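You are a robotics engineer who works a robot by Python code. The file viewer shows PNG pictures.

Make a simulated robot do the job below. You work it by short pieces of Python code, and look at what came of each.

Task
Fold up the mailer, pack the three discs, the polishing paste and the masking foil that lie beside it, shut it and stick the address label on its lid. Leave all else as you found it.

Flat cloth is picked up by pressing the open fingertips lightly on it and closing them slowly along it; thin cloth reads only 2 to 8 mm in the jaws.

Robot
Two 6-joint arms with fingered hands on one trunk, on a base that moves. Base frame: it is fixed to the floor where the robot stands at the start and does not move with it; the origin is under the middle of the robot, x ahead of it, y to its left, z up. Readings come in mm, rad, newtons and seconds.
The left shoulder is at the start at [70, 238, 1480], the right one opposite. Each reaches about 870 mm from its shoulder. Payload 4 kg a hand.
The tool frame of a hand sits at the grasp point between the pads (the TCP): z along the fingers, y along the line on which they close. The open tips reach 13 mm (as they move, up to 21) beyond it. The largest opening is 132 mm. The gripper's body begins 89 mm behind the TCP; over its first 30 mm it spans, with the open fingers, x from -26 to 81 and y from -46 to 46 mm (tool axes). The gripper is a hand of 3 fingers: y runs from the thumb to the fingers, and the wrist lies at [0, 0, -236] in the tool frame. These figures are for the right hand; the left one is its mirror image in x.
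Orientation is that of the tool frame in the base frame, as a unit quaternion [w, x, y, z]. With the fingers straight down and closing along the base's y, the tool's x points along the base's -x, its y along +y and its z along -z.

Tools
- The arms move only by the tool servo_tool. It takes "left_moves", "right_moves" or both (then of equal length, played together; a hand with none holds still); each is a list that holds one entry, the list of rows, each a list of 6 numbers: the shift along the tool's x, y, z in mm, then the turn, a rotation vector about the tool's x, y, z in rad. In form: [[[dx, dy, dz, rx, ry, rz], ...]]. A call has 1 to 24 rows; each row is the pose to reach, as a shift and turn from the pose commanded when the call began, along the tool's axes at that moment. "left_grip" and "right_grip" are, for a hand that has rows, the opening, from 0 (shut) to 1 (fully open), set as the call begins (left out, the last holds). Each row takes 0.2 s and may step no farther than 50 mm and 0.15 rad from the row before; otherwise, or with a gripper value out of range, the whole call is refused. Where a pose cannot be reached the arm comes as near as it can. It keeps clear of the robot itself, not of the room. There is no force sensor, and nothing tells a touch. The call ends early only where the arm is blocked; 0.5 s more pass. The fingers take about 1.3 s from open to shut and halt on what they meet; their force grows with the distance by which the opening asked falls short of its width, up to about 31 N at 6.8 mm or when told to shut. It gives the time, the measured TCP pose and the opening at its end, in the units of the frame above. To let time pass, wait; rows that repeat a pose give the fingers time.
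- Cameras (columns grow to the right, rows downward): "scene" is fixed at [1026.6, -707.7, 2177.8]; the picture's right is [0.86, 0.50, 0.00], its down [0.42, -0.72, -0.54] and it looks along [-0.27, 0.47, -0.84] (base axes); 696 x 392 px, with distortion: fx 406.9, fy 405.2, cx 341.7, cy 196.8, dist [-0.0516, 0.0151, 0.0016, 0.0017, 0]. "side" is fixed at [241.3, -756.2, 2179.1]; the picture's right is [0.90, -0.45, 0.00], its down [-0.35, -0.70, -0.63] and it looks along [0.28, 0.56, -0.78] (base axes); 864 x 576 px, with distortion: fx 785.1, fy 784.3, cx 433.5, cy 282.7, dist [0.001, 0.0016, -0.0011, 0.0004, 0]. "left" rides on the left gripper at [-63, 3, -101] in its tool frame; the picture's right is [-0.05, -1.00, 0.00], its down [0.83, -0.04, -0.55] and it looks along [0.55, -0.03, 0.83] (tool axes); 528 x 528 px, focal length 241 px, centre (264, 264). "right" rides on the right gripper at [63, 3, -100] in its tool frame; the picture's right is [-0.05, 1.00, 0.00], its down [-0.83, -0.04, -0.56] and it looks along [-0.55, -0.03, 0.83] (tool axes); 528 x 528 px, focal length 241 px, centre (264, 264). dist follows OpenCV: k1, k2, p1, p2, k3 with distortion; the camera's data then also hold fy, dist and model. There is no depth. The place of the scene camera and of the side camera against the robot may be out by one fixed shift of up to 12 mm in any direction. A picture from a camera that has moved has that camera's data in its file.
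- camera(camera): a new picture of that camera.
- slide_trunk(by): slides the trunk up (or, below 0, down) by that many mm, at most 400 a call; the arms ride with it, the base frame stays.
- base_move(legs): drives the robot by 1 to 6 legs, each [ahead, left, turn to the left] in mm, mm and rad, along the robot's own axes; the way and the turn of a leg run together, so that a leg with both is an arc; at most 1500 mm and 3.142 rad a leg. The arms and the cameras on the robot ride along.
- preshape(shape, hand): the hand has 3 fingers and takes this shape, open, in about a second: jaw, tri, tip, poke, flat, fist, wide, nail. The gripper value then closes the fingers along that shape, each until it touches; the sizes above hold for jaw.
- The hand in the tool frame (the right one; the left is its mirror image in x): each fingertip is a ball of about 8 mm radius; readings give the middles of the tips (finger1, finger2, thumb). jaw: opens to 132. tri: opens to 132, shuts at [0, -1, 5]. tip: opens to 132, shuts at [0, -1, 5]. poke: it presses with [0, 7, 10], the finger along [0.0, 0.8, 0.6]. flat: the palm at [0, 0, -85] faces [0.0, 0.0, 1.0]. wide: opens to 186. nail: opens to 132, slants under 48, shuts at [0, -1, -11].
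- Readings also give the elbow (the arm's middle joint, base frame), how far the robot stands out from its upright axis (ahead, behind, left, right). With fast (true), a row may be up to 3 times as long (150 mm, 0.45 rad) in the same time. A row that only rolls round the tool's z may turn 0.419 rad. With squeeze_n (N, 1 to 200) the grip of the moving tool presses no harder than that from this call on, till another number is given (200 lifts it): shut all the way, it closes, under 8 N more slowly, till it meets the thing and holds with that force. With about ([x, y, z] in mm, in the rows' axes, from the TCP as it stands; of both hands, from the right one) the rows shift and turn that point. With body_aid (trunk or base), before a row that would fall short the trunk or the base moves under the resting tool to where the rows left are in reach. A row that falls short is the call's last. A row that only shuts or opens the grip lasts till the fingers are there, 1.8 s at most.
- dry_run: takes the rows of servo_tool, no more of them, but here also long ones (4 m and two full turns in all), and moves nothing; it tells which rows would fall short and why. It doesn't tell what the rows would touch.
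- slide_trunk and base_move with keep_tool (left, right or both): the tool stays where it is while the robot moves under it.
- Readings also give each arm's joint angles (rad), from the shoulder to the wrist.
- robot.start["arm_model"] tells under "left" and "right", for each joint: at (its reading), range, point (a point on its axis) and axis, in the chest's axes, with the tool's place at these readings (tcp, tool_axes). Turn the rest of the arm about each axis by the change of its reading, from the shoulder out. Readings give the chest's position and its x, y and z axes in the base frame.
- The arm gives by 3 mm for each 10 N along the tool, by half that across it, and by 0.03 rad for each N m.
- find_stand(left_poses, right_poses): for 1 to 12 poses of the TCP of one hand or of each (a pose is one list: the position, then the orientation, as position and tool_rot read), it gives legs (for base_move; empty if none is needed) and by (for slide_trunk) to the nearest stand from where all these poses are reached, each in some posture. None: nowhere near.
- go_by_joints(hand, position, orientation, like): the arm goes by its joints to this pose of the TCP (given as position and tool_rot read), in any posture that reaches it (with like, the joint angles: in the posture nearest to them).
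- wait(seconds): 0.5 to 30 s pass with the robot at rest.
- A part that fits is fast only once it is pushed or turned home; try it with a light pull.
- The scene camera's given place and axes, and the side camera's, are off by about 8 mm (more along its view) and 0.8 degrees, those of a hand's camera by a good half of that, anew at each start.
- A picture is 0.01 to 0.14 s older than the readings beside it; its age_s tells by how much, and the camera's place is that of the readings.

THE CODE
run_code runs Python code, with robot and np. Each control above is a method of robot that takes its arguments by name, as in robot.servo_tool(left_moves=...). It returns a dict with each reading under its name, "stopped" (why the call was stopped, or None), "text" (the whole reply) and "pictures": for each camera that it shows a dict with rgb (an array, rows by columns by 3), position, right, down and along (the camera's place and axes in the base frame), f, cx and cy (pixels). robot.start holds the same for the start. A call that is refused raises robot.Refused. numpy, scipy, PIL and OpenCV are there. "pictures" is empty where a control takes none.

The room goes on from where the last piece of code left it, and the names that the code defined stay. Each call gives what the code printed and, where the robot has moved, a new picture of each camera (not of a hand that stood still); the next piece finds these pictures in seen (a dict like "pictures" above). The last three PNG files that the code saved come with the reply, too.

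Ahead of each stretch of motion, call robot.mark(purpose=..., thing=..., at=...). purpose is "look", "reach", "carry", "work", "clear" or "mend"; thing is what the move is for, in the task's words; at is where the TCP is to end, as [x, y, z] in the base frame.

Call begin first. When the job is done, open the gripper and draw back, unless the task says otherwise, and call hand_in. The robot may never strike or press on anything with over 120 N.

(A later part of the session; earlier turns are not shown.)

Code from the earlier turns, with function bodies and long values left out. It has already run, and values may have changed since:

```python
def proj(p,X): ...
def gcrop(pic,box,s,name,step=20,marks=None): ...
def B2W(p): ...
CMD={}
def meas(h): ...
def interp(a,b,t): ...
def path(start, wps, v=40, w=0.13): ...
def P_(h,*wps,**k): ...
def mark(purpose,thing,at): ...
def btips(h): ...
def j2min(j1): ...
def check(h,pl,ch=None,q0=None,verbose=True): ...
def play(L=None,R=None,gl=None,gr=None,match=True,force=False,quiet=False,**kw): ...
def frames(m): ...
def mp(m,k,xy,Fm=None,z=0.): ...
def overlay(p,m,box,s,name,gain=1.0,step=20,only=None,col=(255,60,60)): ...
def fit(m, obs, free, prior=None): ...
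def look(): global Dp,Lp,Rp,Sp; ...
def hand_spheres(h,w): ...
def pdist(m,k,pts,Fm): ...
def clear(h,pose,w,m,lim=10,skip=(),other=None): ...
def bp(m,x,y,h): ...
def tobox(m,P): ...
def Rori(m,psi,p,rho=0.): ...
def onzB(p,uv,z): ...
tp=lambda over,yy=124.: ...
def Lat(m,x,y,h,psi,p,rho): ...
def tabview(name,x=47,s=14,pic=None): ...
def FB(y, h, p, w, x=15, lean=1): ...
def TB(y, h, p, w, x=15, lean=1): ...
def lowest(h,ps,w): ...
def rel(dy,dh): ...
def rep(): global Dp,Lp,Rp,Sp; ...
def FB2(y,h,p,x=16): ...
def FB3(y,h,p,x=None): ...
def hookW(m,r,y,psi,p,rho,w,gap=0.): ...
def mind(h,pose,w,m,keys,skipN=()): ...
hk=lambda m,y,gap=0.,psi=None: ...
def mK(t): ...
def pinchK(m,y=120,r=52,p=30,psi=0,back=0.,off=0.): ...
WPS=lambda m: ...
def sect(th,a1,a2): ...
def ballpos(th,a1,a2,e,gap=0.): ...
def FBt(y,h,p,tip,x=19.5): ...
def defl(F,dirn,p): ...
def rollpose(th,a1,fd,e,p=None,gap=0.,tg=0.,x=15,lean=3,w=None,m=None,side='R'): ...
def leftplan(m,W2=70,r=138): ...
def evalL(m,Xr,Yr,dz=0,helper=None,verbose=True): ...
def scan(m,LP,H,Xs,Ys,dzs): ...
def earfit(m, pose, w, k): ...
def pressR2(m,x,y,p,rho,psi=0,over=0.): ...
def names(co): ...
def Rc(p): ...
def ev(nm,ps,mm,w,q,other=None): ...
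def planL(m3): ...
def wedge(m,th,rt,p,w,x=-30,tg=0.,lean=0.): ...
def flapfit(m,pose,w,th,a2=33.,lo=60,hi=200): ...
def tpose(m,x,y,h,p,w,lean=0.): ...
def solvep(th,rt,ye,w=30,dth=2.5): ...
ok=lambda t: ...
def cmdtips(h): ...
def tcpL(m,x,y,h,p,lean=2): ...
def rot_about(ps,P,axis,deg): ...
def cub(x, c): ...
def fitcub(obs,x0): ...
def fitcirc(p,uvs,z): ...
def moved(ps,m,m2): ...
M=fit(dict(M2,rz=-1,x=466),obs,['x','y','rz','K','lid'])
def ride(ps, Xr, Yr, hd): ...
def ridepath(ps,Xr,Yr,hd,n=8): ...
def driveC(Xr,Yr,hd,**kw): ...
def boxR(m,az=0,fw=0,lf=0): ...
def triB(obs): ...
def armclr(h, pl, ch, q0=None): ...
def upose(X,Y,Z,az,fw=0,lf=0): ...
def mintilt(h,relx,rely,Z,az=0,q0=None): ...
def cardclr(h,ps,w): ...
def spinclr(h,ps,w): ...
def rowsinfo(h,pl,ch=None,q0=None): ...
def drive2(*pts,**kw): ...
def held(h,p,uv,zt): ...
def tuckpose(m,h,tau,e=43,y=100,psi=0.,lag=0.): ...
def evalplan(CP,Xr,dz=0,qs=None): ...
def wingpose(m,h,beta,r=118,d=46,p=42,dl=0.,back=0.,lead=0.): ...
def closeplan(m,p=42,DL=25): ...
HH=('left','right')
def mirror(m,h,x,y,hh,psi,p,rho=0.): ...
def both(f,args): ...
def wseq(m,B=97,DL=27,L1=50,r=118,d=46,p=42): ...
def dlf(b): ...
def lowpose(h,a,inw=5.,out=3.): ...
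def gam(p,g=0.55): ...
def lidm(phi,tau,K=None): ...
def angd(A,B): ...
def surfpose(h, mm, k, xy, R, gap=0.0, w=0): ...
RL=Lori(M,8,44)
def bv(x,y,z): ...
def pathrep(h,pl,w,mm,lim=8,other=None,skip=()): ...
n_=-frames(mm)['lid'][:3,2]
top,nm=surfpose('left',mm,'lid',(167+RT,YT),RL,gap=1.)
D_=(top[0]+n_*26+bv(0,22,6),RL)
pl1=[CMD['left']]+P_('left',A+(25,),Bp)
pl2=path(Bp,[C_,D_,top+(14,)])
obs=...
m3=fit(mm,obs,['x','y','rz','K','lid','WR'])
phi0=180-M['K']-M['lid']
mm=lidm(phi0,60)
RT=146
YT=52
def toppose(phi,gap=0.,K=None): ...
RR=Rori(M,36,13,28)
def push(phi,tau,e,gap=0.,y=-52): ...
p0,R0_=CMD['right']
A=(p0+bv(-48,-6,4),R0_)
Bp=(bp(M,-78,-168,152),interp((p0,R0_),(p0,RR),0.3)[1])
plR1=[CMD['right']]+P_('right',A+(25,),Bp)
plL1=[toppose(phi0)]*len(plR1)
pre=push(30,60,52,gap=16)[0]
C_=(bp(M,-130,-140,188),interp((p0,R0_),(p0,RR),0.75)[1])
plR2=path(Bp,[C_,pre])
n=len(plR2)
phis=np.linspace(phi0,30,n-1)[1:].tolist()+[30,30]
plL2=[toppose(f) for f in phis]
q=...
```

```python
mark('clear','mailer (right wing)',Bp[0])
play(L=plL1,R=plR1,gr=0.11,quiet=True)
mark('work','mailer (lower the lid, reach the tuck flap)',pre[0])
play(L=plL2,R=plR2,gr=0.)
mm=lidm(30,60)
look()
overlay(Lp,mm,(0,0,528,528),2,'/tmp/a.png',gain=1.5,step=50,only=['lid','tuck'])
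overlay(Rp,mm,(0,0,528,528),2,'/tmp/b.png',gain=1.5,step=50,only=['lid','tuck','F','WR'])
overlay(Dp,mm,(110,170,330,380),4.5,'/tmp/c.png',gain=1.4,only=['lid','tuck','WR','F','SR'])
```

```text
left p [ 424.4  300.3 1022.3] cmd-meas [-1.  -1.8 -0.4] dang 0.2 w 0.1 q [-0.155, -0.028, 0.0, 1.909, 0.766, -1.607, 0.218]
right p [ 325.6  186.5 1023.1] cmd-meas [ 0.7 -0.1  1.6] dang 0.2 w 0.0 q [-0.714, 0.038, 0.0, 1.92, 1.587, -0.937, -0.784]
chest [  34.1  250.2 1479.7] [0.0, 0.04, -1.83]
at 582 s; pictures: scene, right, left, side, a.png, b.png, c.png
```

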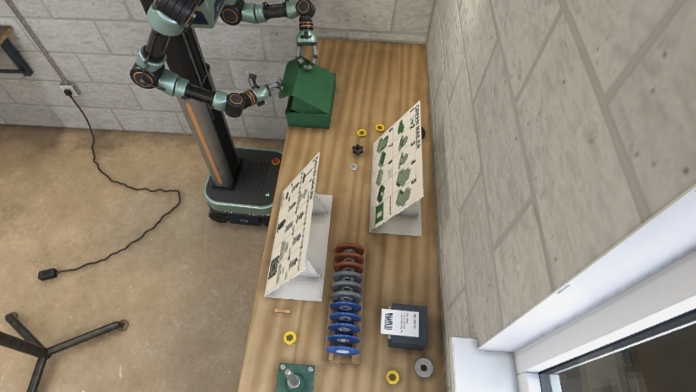

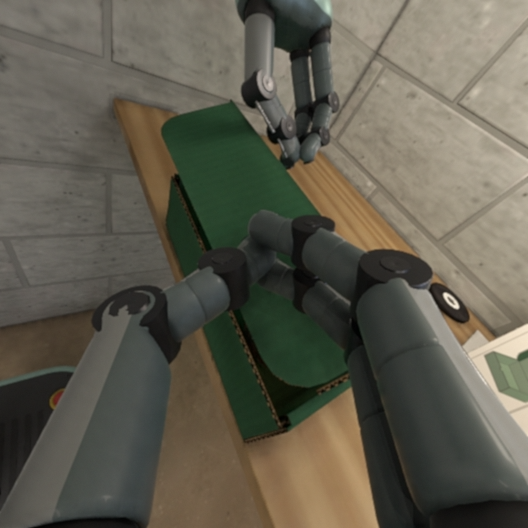

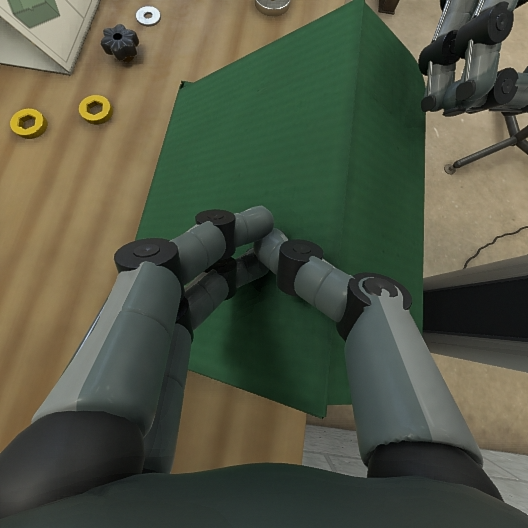

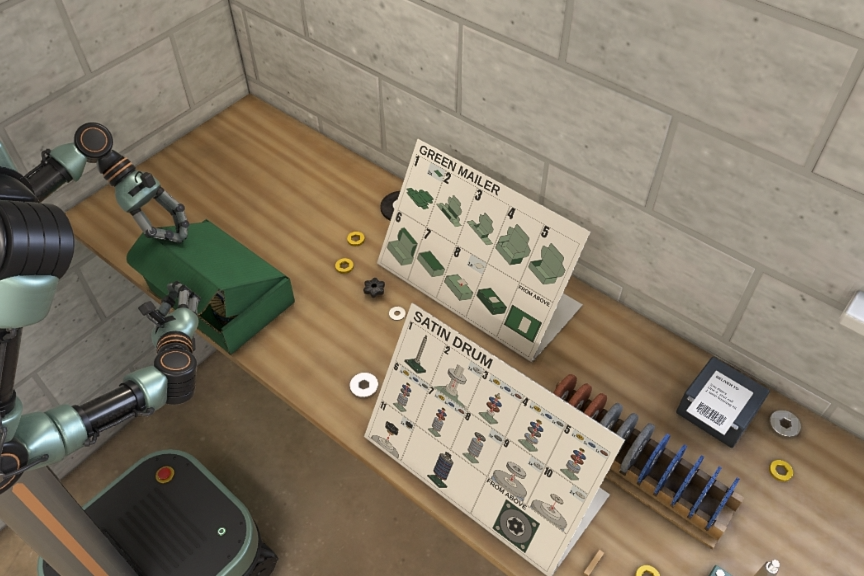

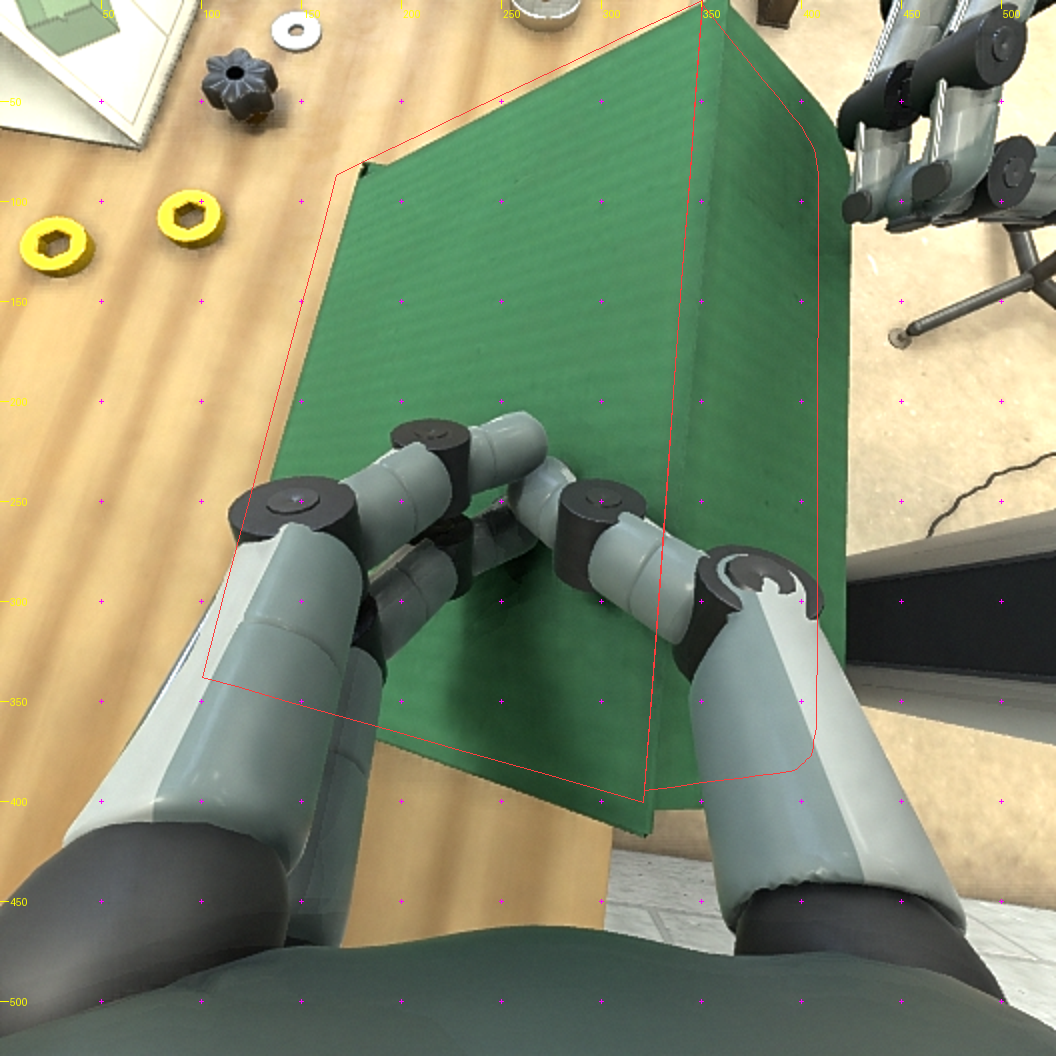

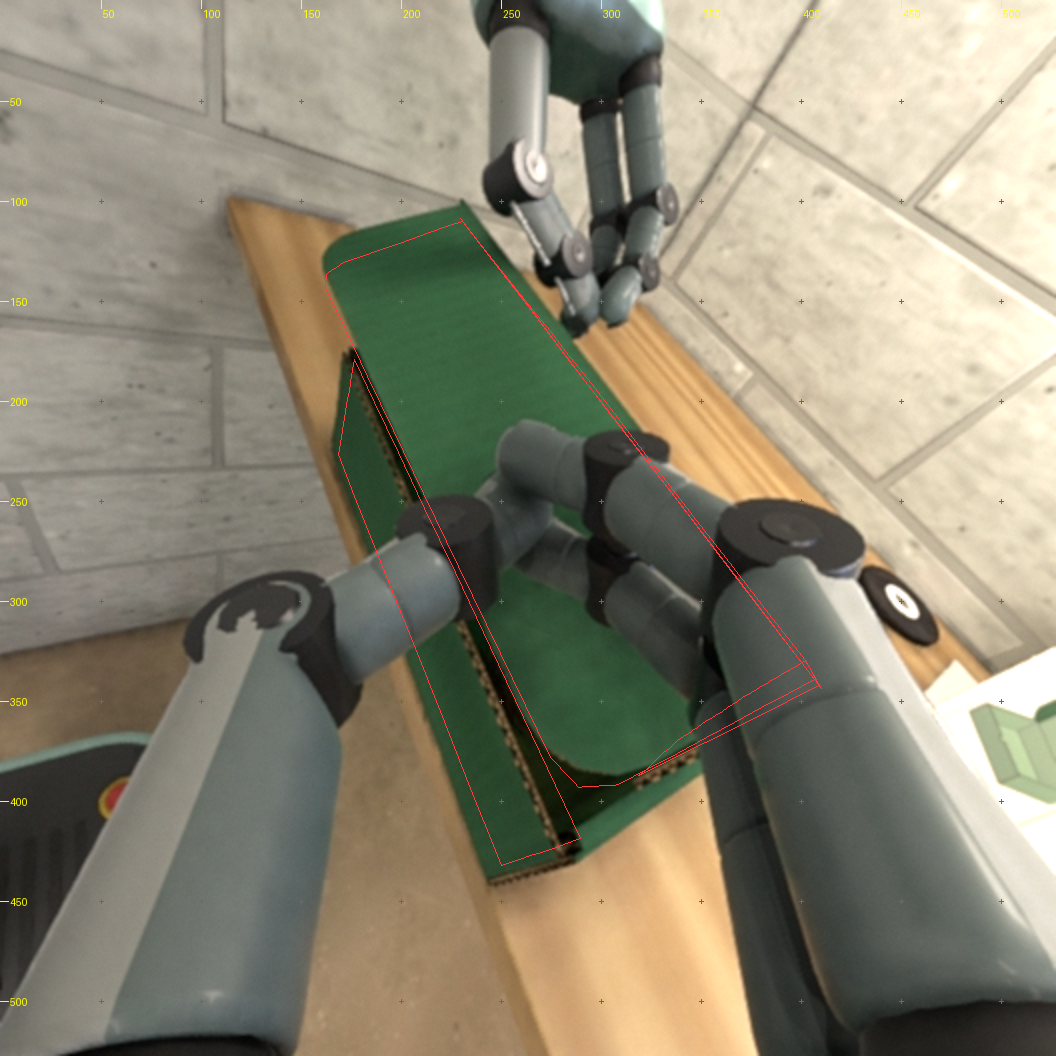

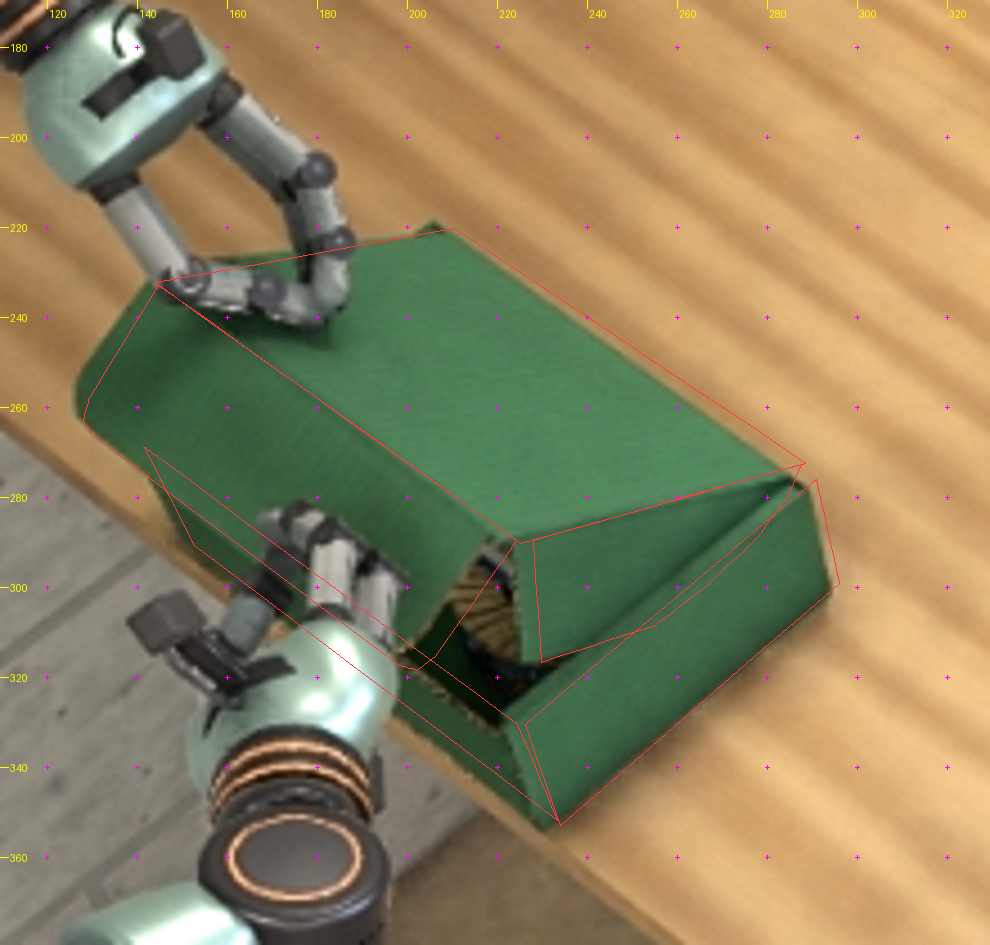

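```python
obs=[(Dp,'base',(-88.5,-132.5),(230.5,354)),(Dp,'base',(88.5,-132.5),(294.5,301)),(Dp,'lid',(342,-122),(219.5,288.5)),(Dp,'lid',(167,-122),(284,275.5)),(Dp,'lid',(167,122),(207,221)),(Dp,'F',(-165.5,-129.3),(220.5,331)),(Dp,'WR',(312,-191),(225.5,316.5)),
(Lp,'lid',(167,-122),(184,83)),(Lp,'lid',(342,122),(324,416)),
(Rp,'F',(-165.5,-129.3),(281,425)),(Rp,'F',(-165.5,129.3),(173,176)),(Rp,'base',(-88.5,-132.5),(244,440)),(Rp,'lid',(342,122),(231,101))]
m3=fit(mm,obs,['x','y','rz','K','lid'])
for t in (54,58,62):
    print(t,proj(Dp,B2W(np.array([mp(dict(m3,tuck=t),'tuck',q) for q in ((402,117),(414,104))]))).round(1).tolist(),proj(Lp,B2W(np.array([mp(dict(m3,tuck=t),'tuck',(414,0))]))).round(1).tolist())
m3['tuck']=58
overlay(Lp,m3,(0,0,528,528),2,'/tmp/a.png',gain=1.5,step=50,only=['lid','tuck'])
overlay(Rp,m3,(0,0,528,528),2,'/tmp/b.png',gain=1.5,step=50,only=['lid','tuck','F','WR'])
overlay(Dp,m3,(110,170,330,380),4.5,'/tmp/c.png',gain=1.4,only=['lid','tuck','WR','F','SR'])
print([bp(m3,x,y,0).round(0) for x in (-88.5,88.5) for y in (132.5,-132.5)])
print(clear('left',meas('left') ,0,m3,lim=20),clear('right',meas('right') ,0,m3,lim=30))
```

```text
{'x': 444.7, 'y': 244.2, 'rz': -0.6, 'K': 88.4, 'lid': 58.7} res [ 0.2  0.3 -0.8  1.   2.   0.6  1.6  0.2  2.5  0.6  0.1  1.3 -0.8  0.  -5.8  4.2  1.4 -3.9 -1.4 -4.6  1.6  1.4 -0.7 -2.5  0.9 -1.7]
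54 [[124.3, 253.3], [124.2, 261.1]] [[437.7, 199.8]]
58 [[125.5, 254.1], [125.7, 262.0]] [[429.4, 202.7]]
62 [[126.9, 254.8], [127.4, 262.8]] [[421.2, 205.2]]
[array([357., 378., 853.]), array([355., 113., 853.]), array([534., 376., 853.]), array([532., 111., 853.])]
['lid:ftip -3', 'tuck:tmid 4'] ['tuck:ftip 2']
at 582 s; pictures: a.png, b.png, c.png
```

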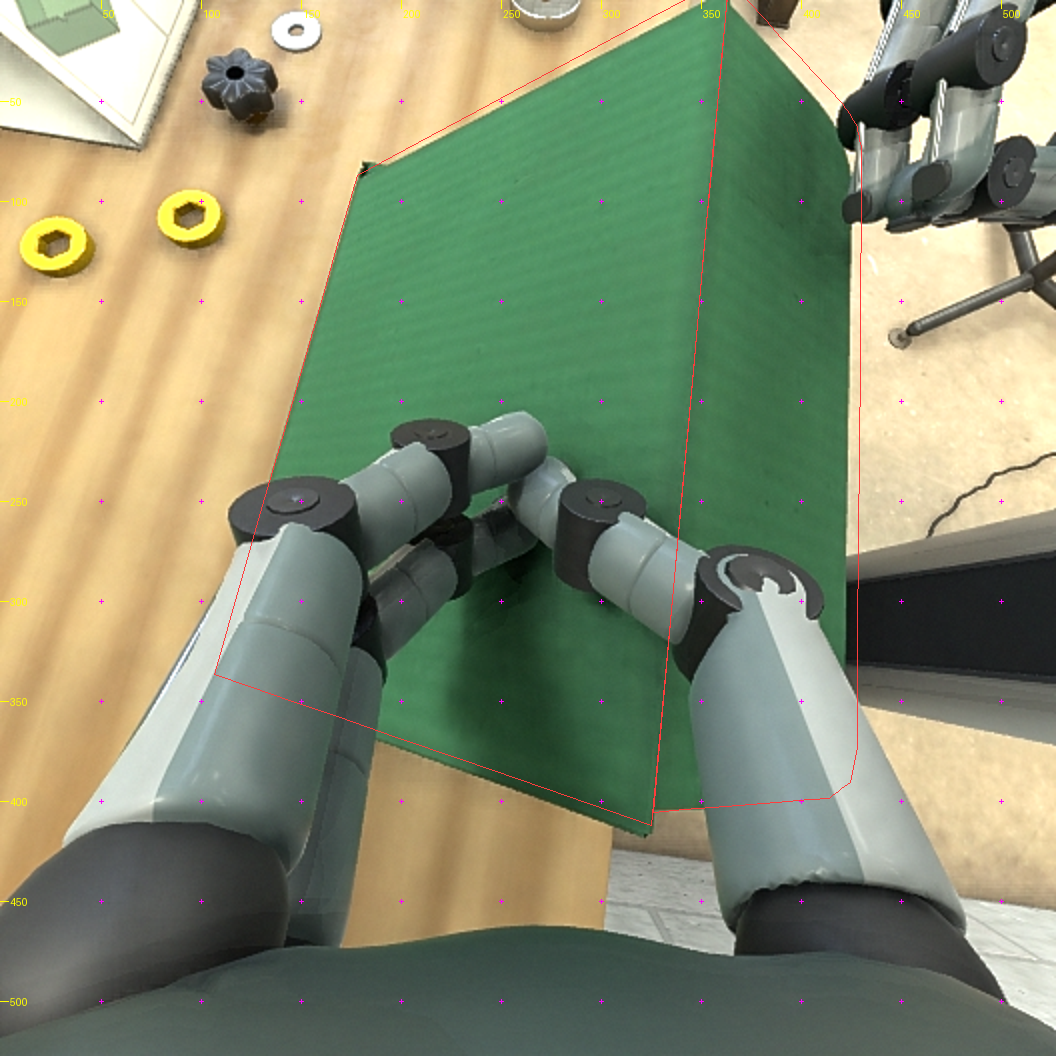

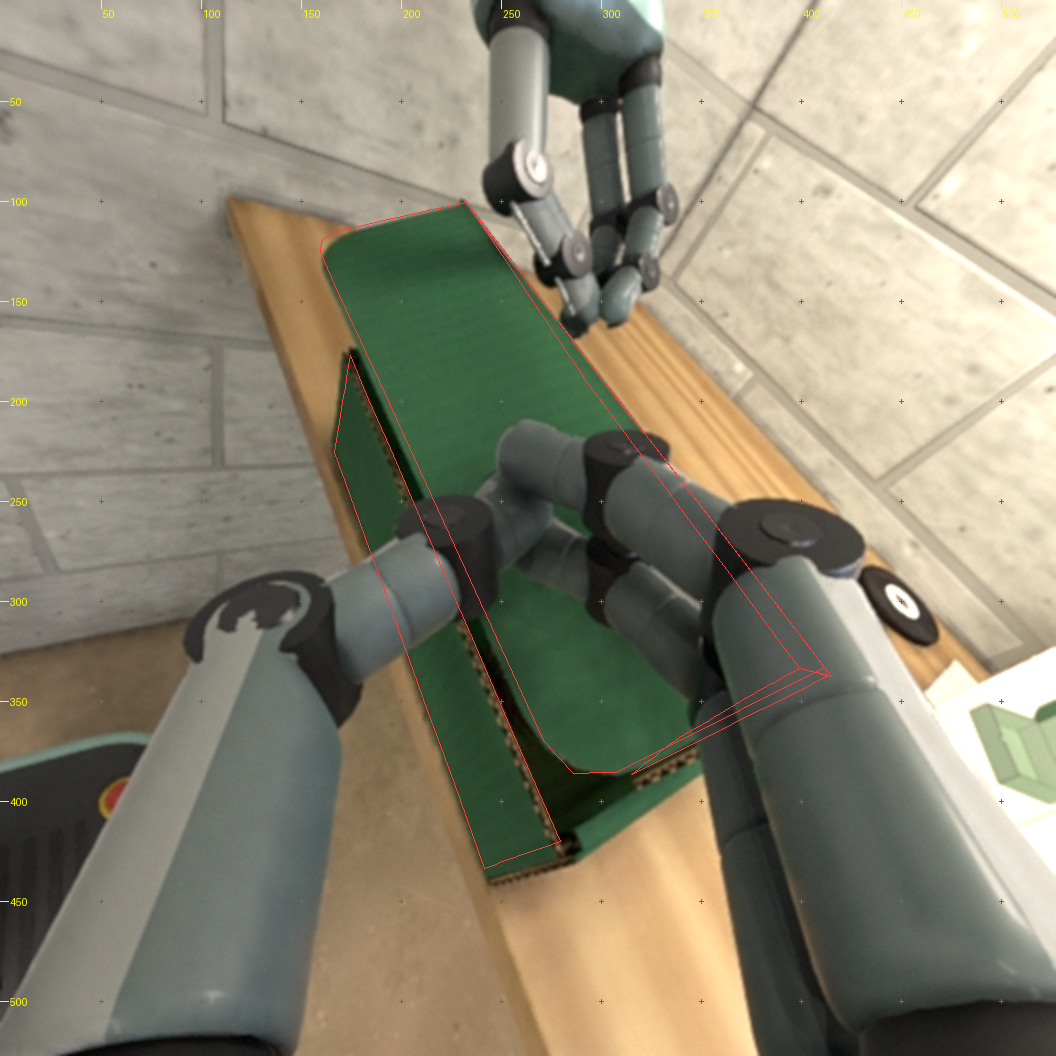

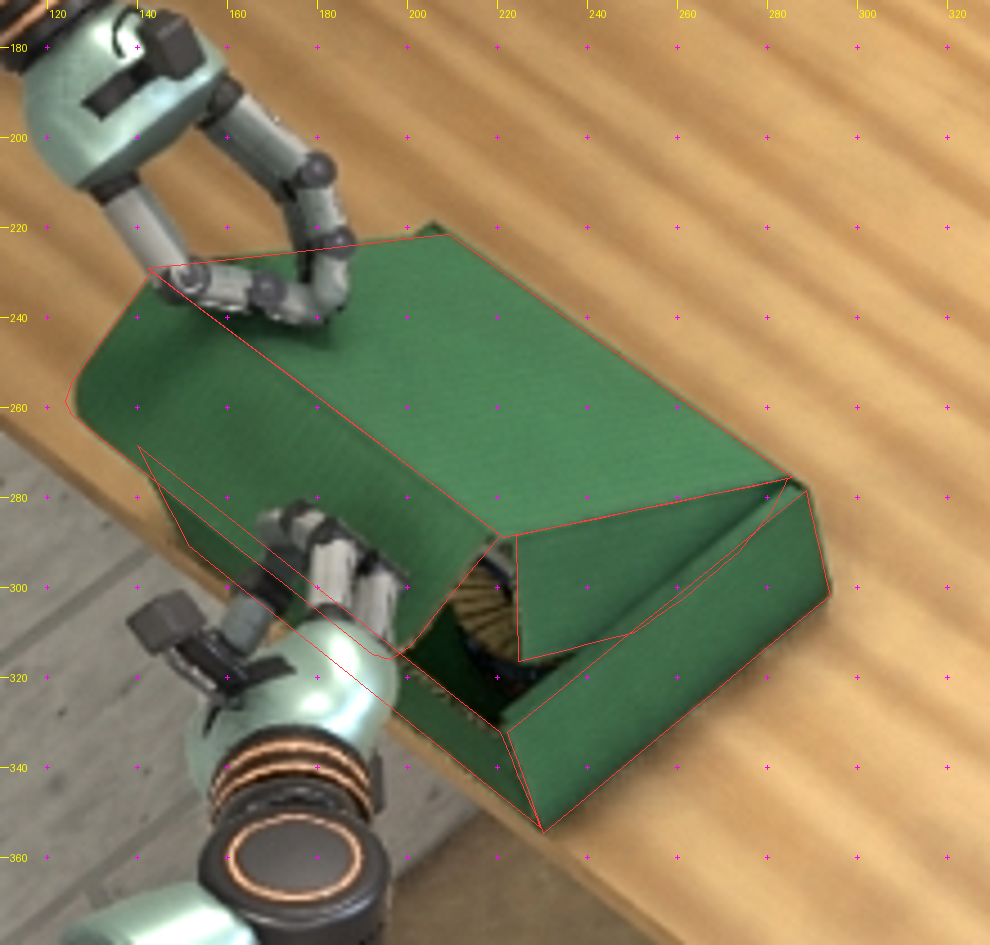

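```python
M.update({k:m3[k] for k in ('x','y','rz','K')}); RB_=frames(M)['base'][:3,:3]
args=[(32,60,52),(32,70,53),(32,80,54),(31.5,90,54),(31,99,54),(31,107,54)]
plR=[push(*a)[0] for a in args]
for a,ps in zip(args,plR): print(a,tobox(M,ps[0]).round(0),clear('right',ps,0,lidm(a[0],a[1]),lim=14,other=('left',CMD['left'],0)))
mark('work','mailer (tuck flap)',plR[-1][0])
play(R=plR)
mm=lidm(31,107)
look()
overlay(Lp,mm,(0,0,528,528),2,'/tmp/a.png',gain=1.5,step=50,only=['lid','tuck'])
overlay(Rp,mm,(0,0,528,528),2,'/tmp/b.png',gain=1.5,step=50,only=['lid','tuck','F','WR'])
overlay(Dp,mm,(110,170,330,380),4.5,'/tmp/c.png',gain=1.4,only=['lid','tuck','WR','F','SR'])
```

```text
(32, 60, 52) [-115.  -56.  165.] ['tuck:ftip -0']
(32, 70, 53) [-114.  -56.  155.] ['tuck:ftip 0']
(32, 80, 54) [-110.  -56.  145.] ['tuck:ftip 0']
(31.5, 90, 54) [-104.  -56.  134.] ['tuck:ftip -0']
(31, 99, 54) [-98. -56. 126.] ['tuck:fmid 0']
(31, 107, 54) [-92. -56. 122.] ['tuck:fmid 0']
left p [ 424.1  300.2 1021.7] cmd-meas [-0.6 -1.6  0.2] dang 0.1 w 0.1 q [-0.155, -0.03, 0.0, 1.908, 0.766, -1.607, 0.218]
right p [350.4 190.  973.4] cmd-meas [ 1.6 -0.5  1. ] dang 0.5 w 0.0 q [-0.572, 0.014, 0.0, 1.684, 1.632, -0.949, -0.901]
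chest [  31.6  249.4 1480.4] [0.01, 0.01, -1.83]
at 584 s; pictures: scene, right, side, a.png, b.png, c.png
```

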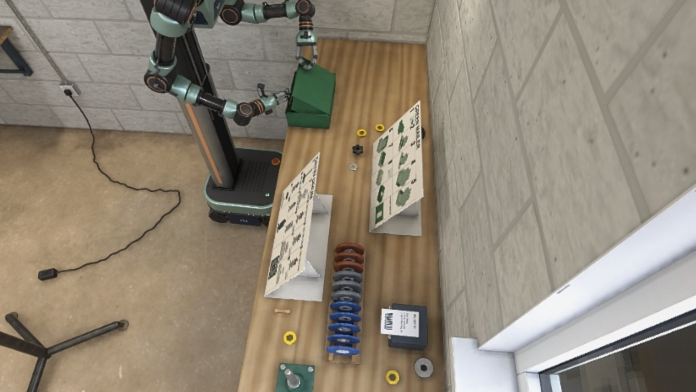

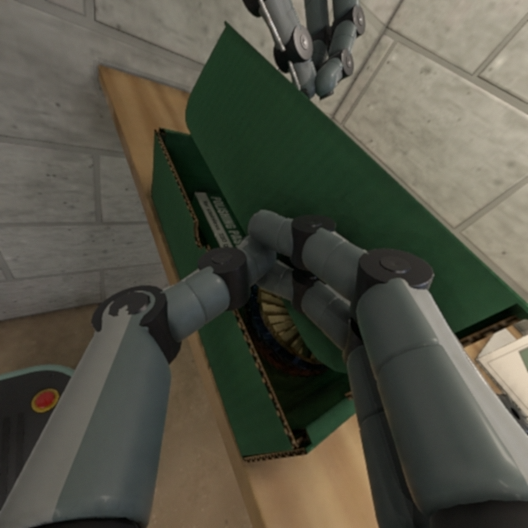

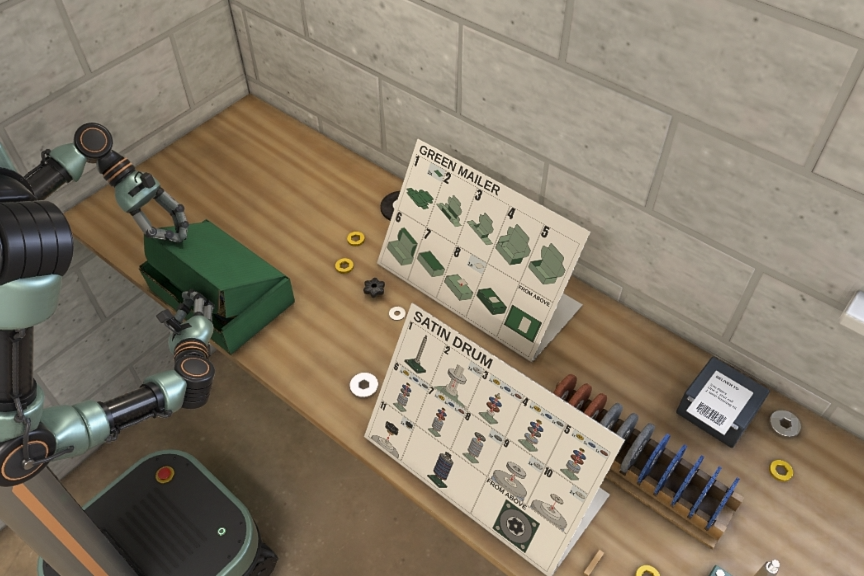

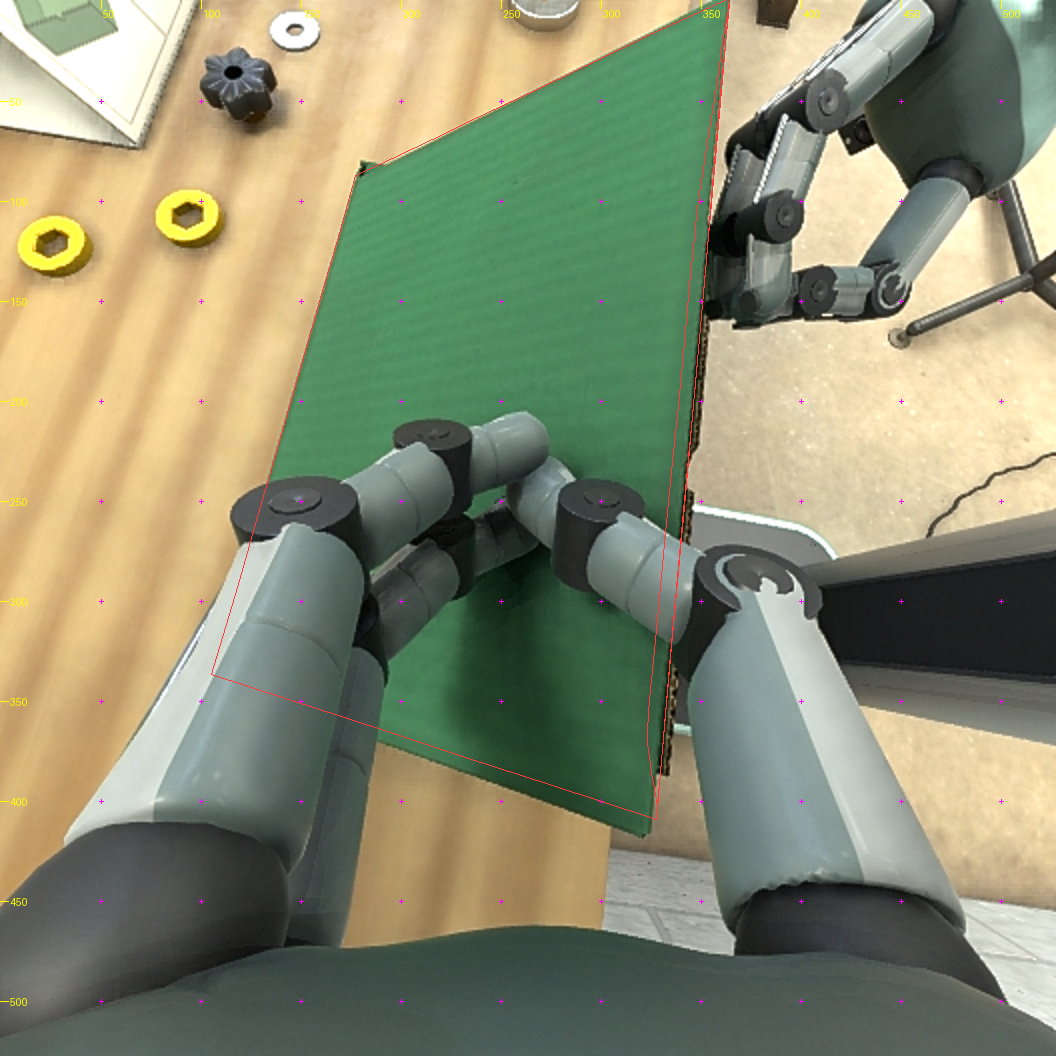

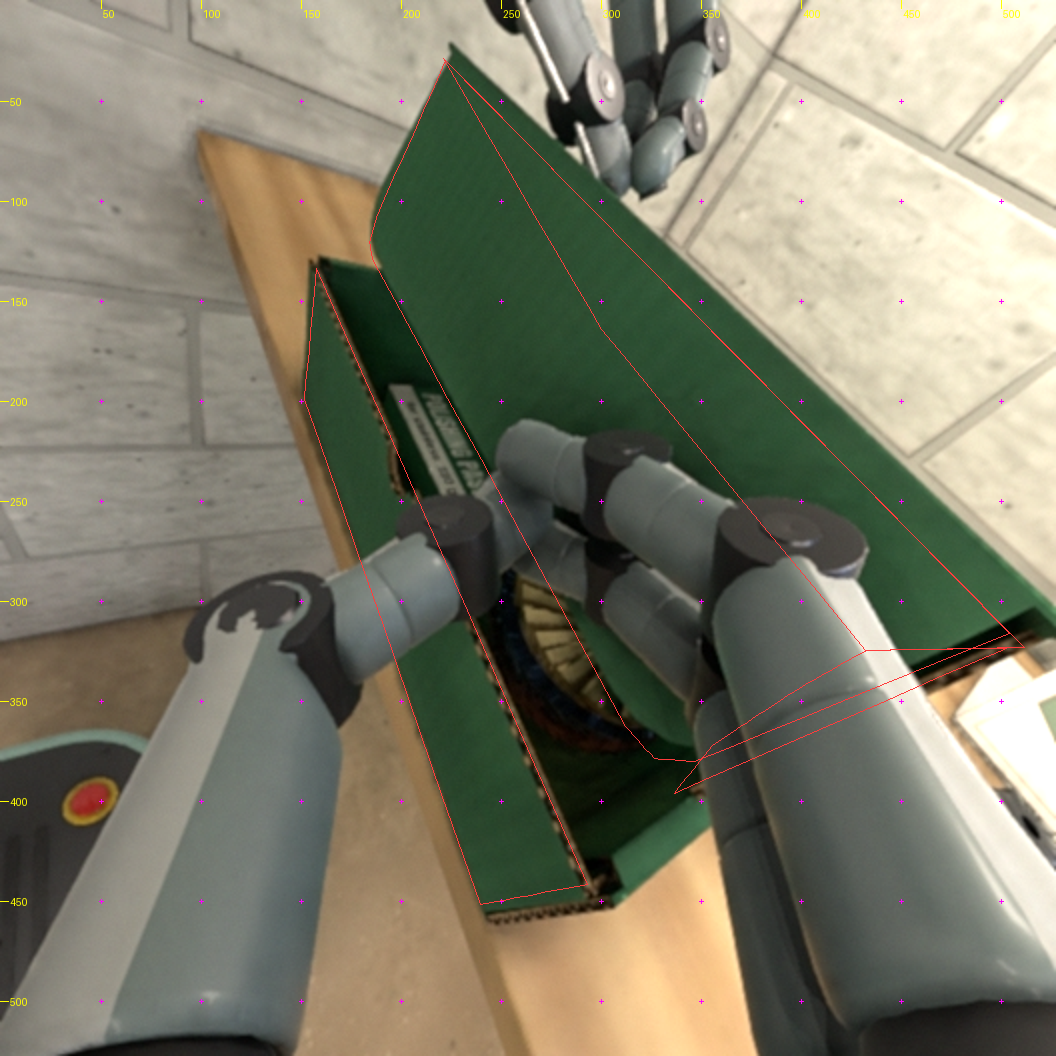

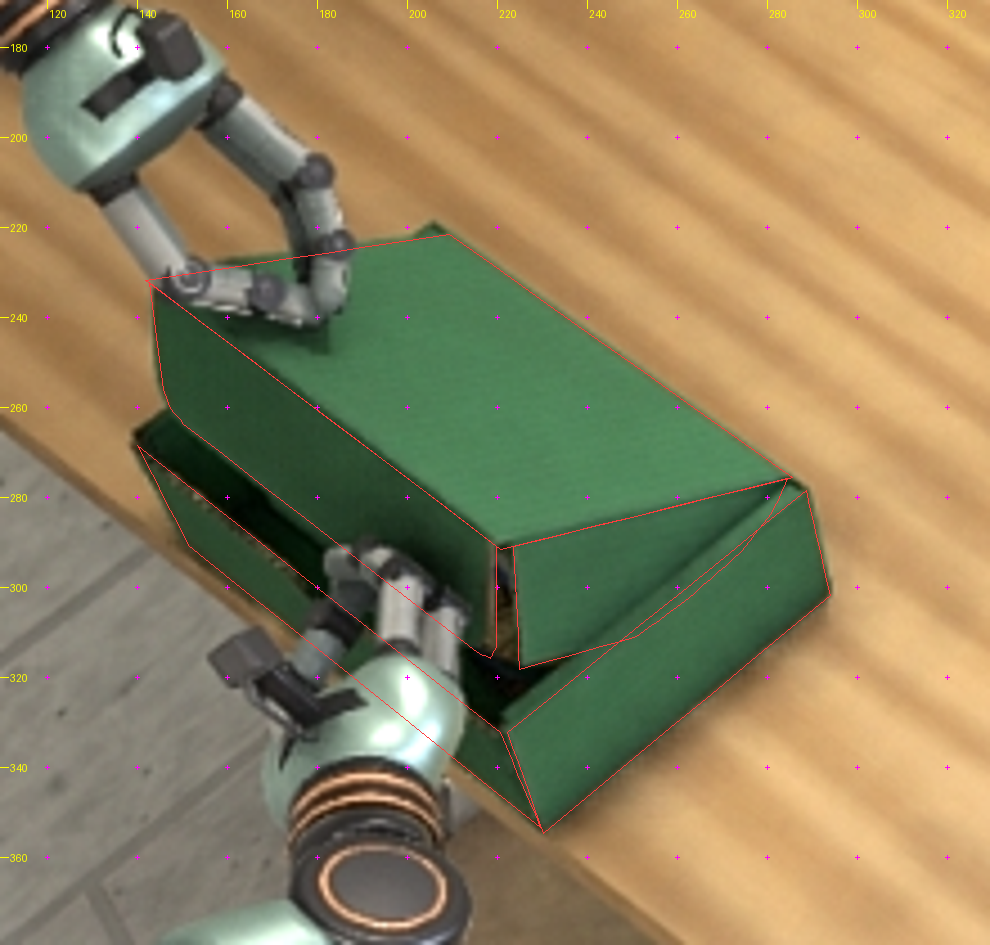

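```python
HP=mp(lidm(32,60),'lid',(167,0)); AY=frames(M)['base'][:3,1]
CL0=CMD['left']; ball=CL0[1]@np.array([12,0.5,4.5]); 
Sx,N=hand_spheres('left',0); pts=Sx[:,:3]@CL0[1].T+CL0[0]; i=(pdist(lidm(32,60),'lid',pts,frames(lidm(32,60)))-Sx[:,3]).argmin(); ball=pts[i]-CL0[0]; print(N[i],tobox(M,pts[i]))
def topat(phi,dx=0.,dz=0.):
    c=rot_about((CL0[0]+ball,CL0[1]),HP,AY,-(32-phi))[0]; return c-ball+bv(dx,0,dz),CL0[1]
args=[(29.5,107,52),(27,107,48),(24.5,107,43),(22,105,37),(19.5,103,31),(17.5,100,25)]
plR=[push(*a)[0] for a in args]; plL=[topat(a[0]) for a in args]
for a,ps,pl in zip(args,plR,plL):
    m_=lidm(a[0],a[1]); print(a,tobox(M,ps[0]).round(0),'tip',tobox(M,mp(m_,'tuck',(414,0))).round(0),clear('right',ps,0,m_,lim=14,other=('left',pl,0)),clear('left',pl,0,m_,lim=6))
mark('work','mailer (tuck flap into the front wall)',plR[-1][0])
play(L=plL,R=plR)
mm=lidm(17.5,100)
look()
overlay(Lp,mm,(0,0,528,528),2,'/tmp/a.png',gain=1.5,step=50,only=['lid','tuck','F'])
overlay(Rp,mm,(0,0,528,528),2,'/tmp/b.png',gain=1.7,step=50,only=['lid','tuck','F'])
overlay(Dp,mm,(110,170,330,380),4.5,'/tmp/c.png',gain=1.4,only=['lid','WR','F','SR'])
```

```text
ftip [-21.8  59.2 157.2]
(29.5, 107, 52) [-93. -56. 119.] tip [-77.  -0.  94.] ['tuck:fmid -0'] ['lid:ftip -2']
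(27, 107, 48) [-94. -56. 115.] tip [-78.   0.  87.] ['tuck:fmid 0', 'WR:fprox 14'] ['lid:ftip -2']
(24.5, 107, 43) [-95. -56. 112.] tip [-78.   0.  80.] ['lid:fprox 14', 'tuck:fmid 0', 'WR:fprox 13'] ['lid:ftip -2']
(22, 105, 37) [-97. -56. 111.] tip [-80.  -0.  73.] ['F:ftip 13', 'lid:fmid 13', 'tuck:fmid 0', 'WR:fprox 13'] ['lid:ftip -2']
(19.5, 103, 31) [-98. -56. 109.] tip [-82.   0.  65.] ['F:ftip 12', 'lid:fprox 9', 'tuck:fmid -0', 'WR:fprox 13'] ['lid:ftip -2']
(17.5, 100, 25) [-100.  -56.  110.] tip [-86.  -0.  60.] ['F:ftip 13', 'lid:fprox 6', 'tuck:fmid 0', 'WR:fprox 13'] ['lid:ftip -2']
left p [409.3 299.  989.4] cmd-meas [-2.  -0.3  1.8] dang 0.3 w 0.1 q [-0.209, -0.028, 0.0, 1.859, 0.768, -1.531, 0.143]
right p [343.7 190.7 962.8] cmd-meas [ 0.4 -1.1 -0.2] dang 0.3 w 0.0 q [-0.571, 0.016, 0.0, 1.641, 1.662, -0.953, -0.949]
chest [  34.2  249.4 1479.6] [-0.0, 0.03, -1.83]
at 586 s; pictures: scene, right, left, side, a.png, b.png, c.png
```

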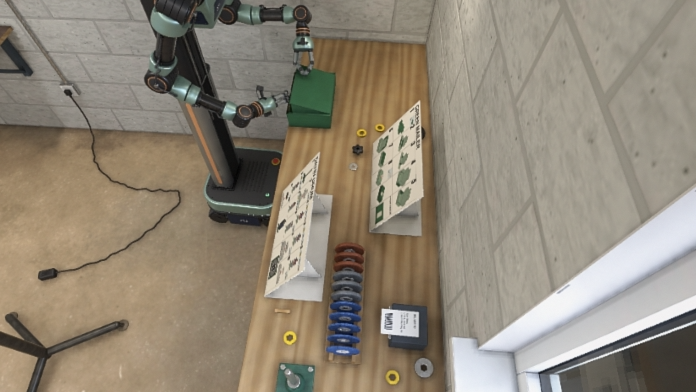

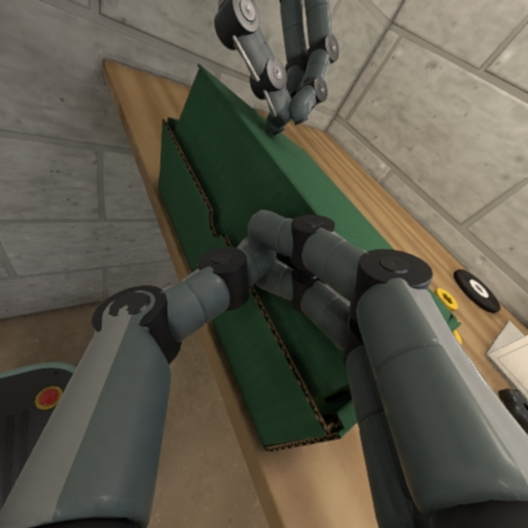

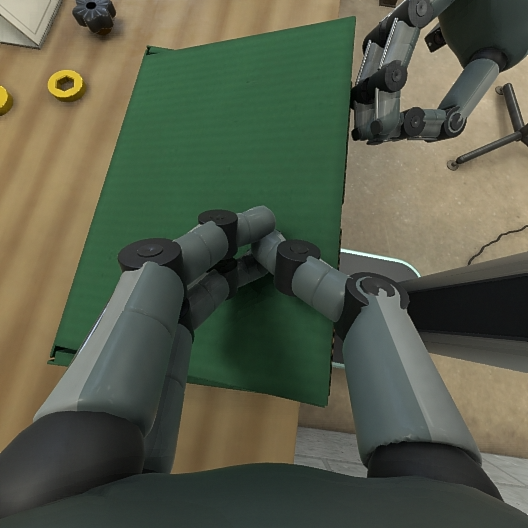

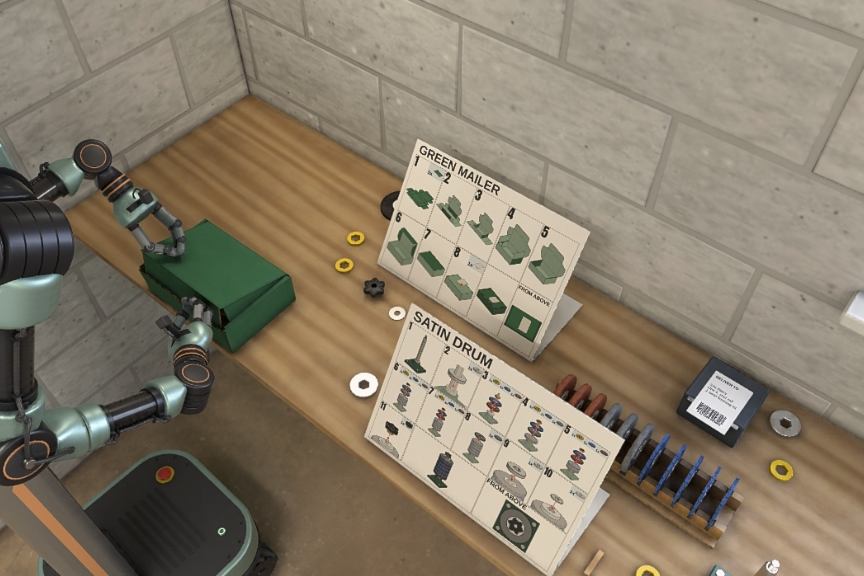

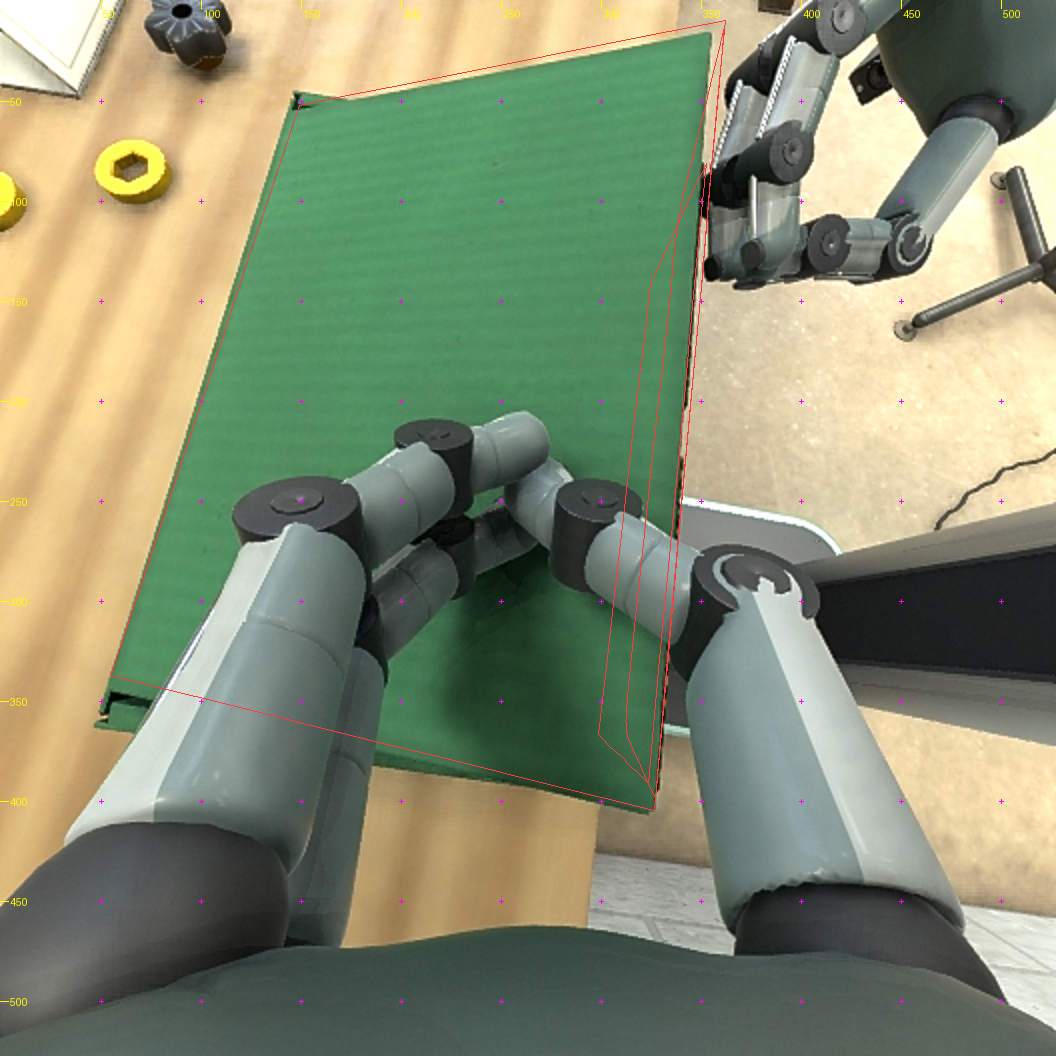

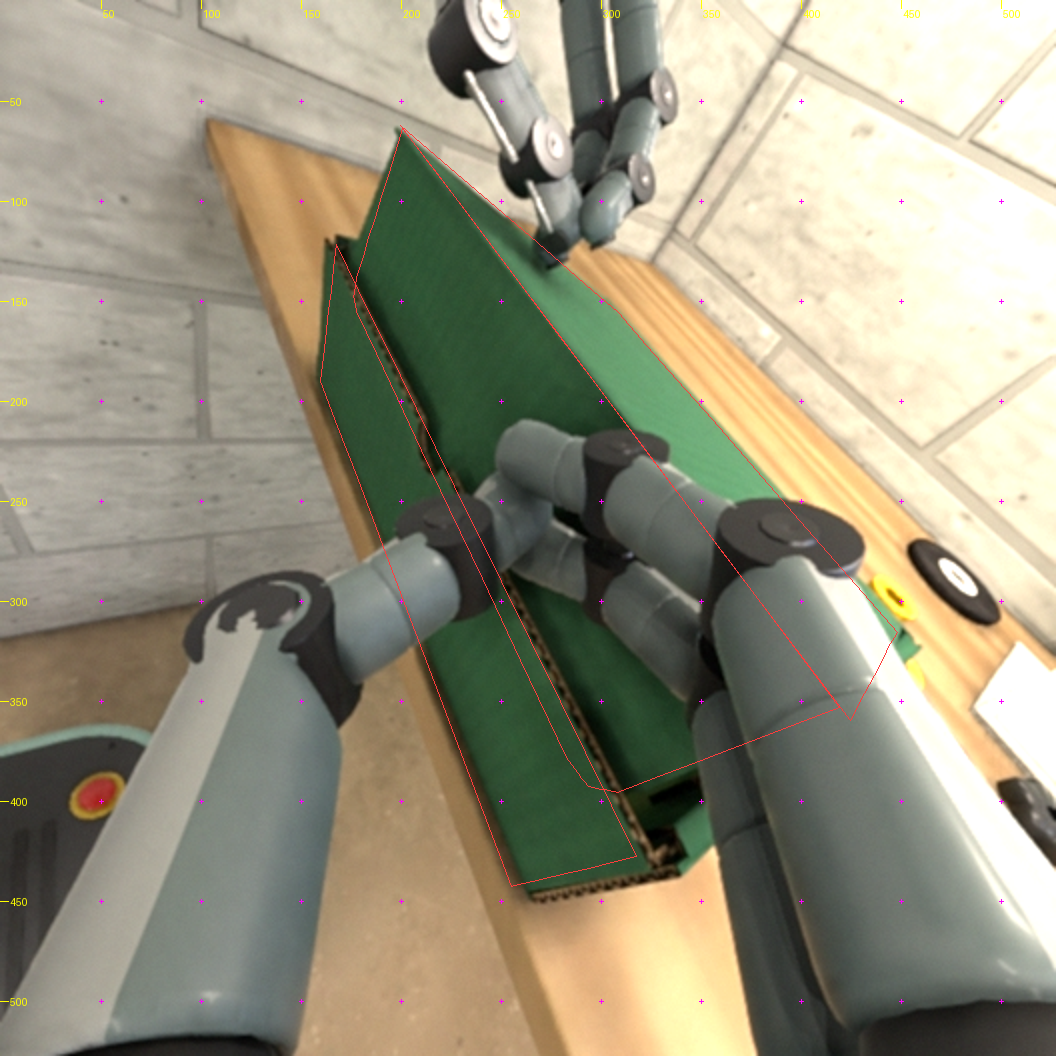

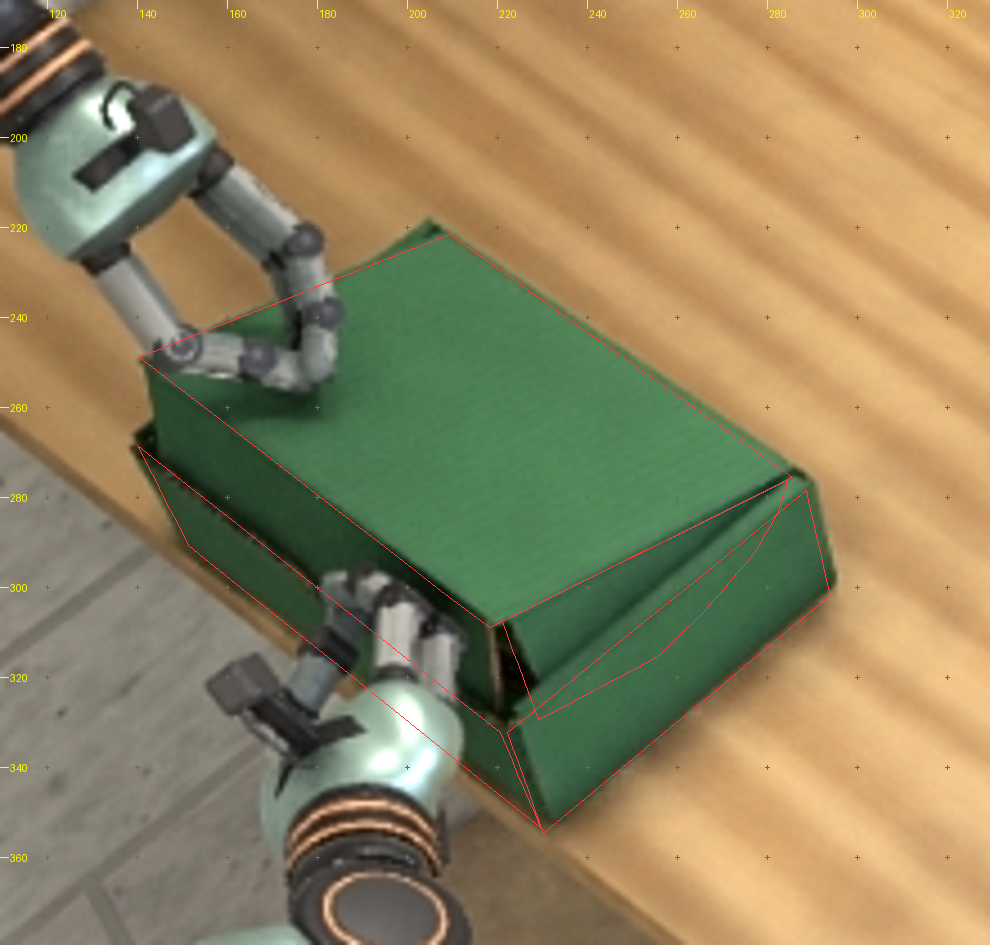

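```python
gcrop(gam(Dp,0.75),(660,345,820,560),4.6,'/tmp/a.png',step=20)
gcrop(gam(Sp,0.75),(315,280,445,392),8,'/tmp/b.png',step=10)
```

```text
at 586 s; pictures: a.png, b.png
```

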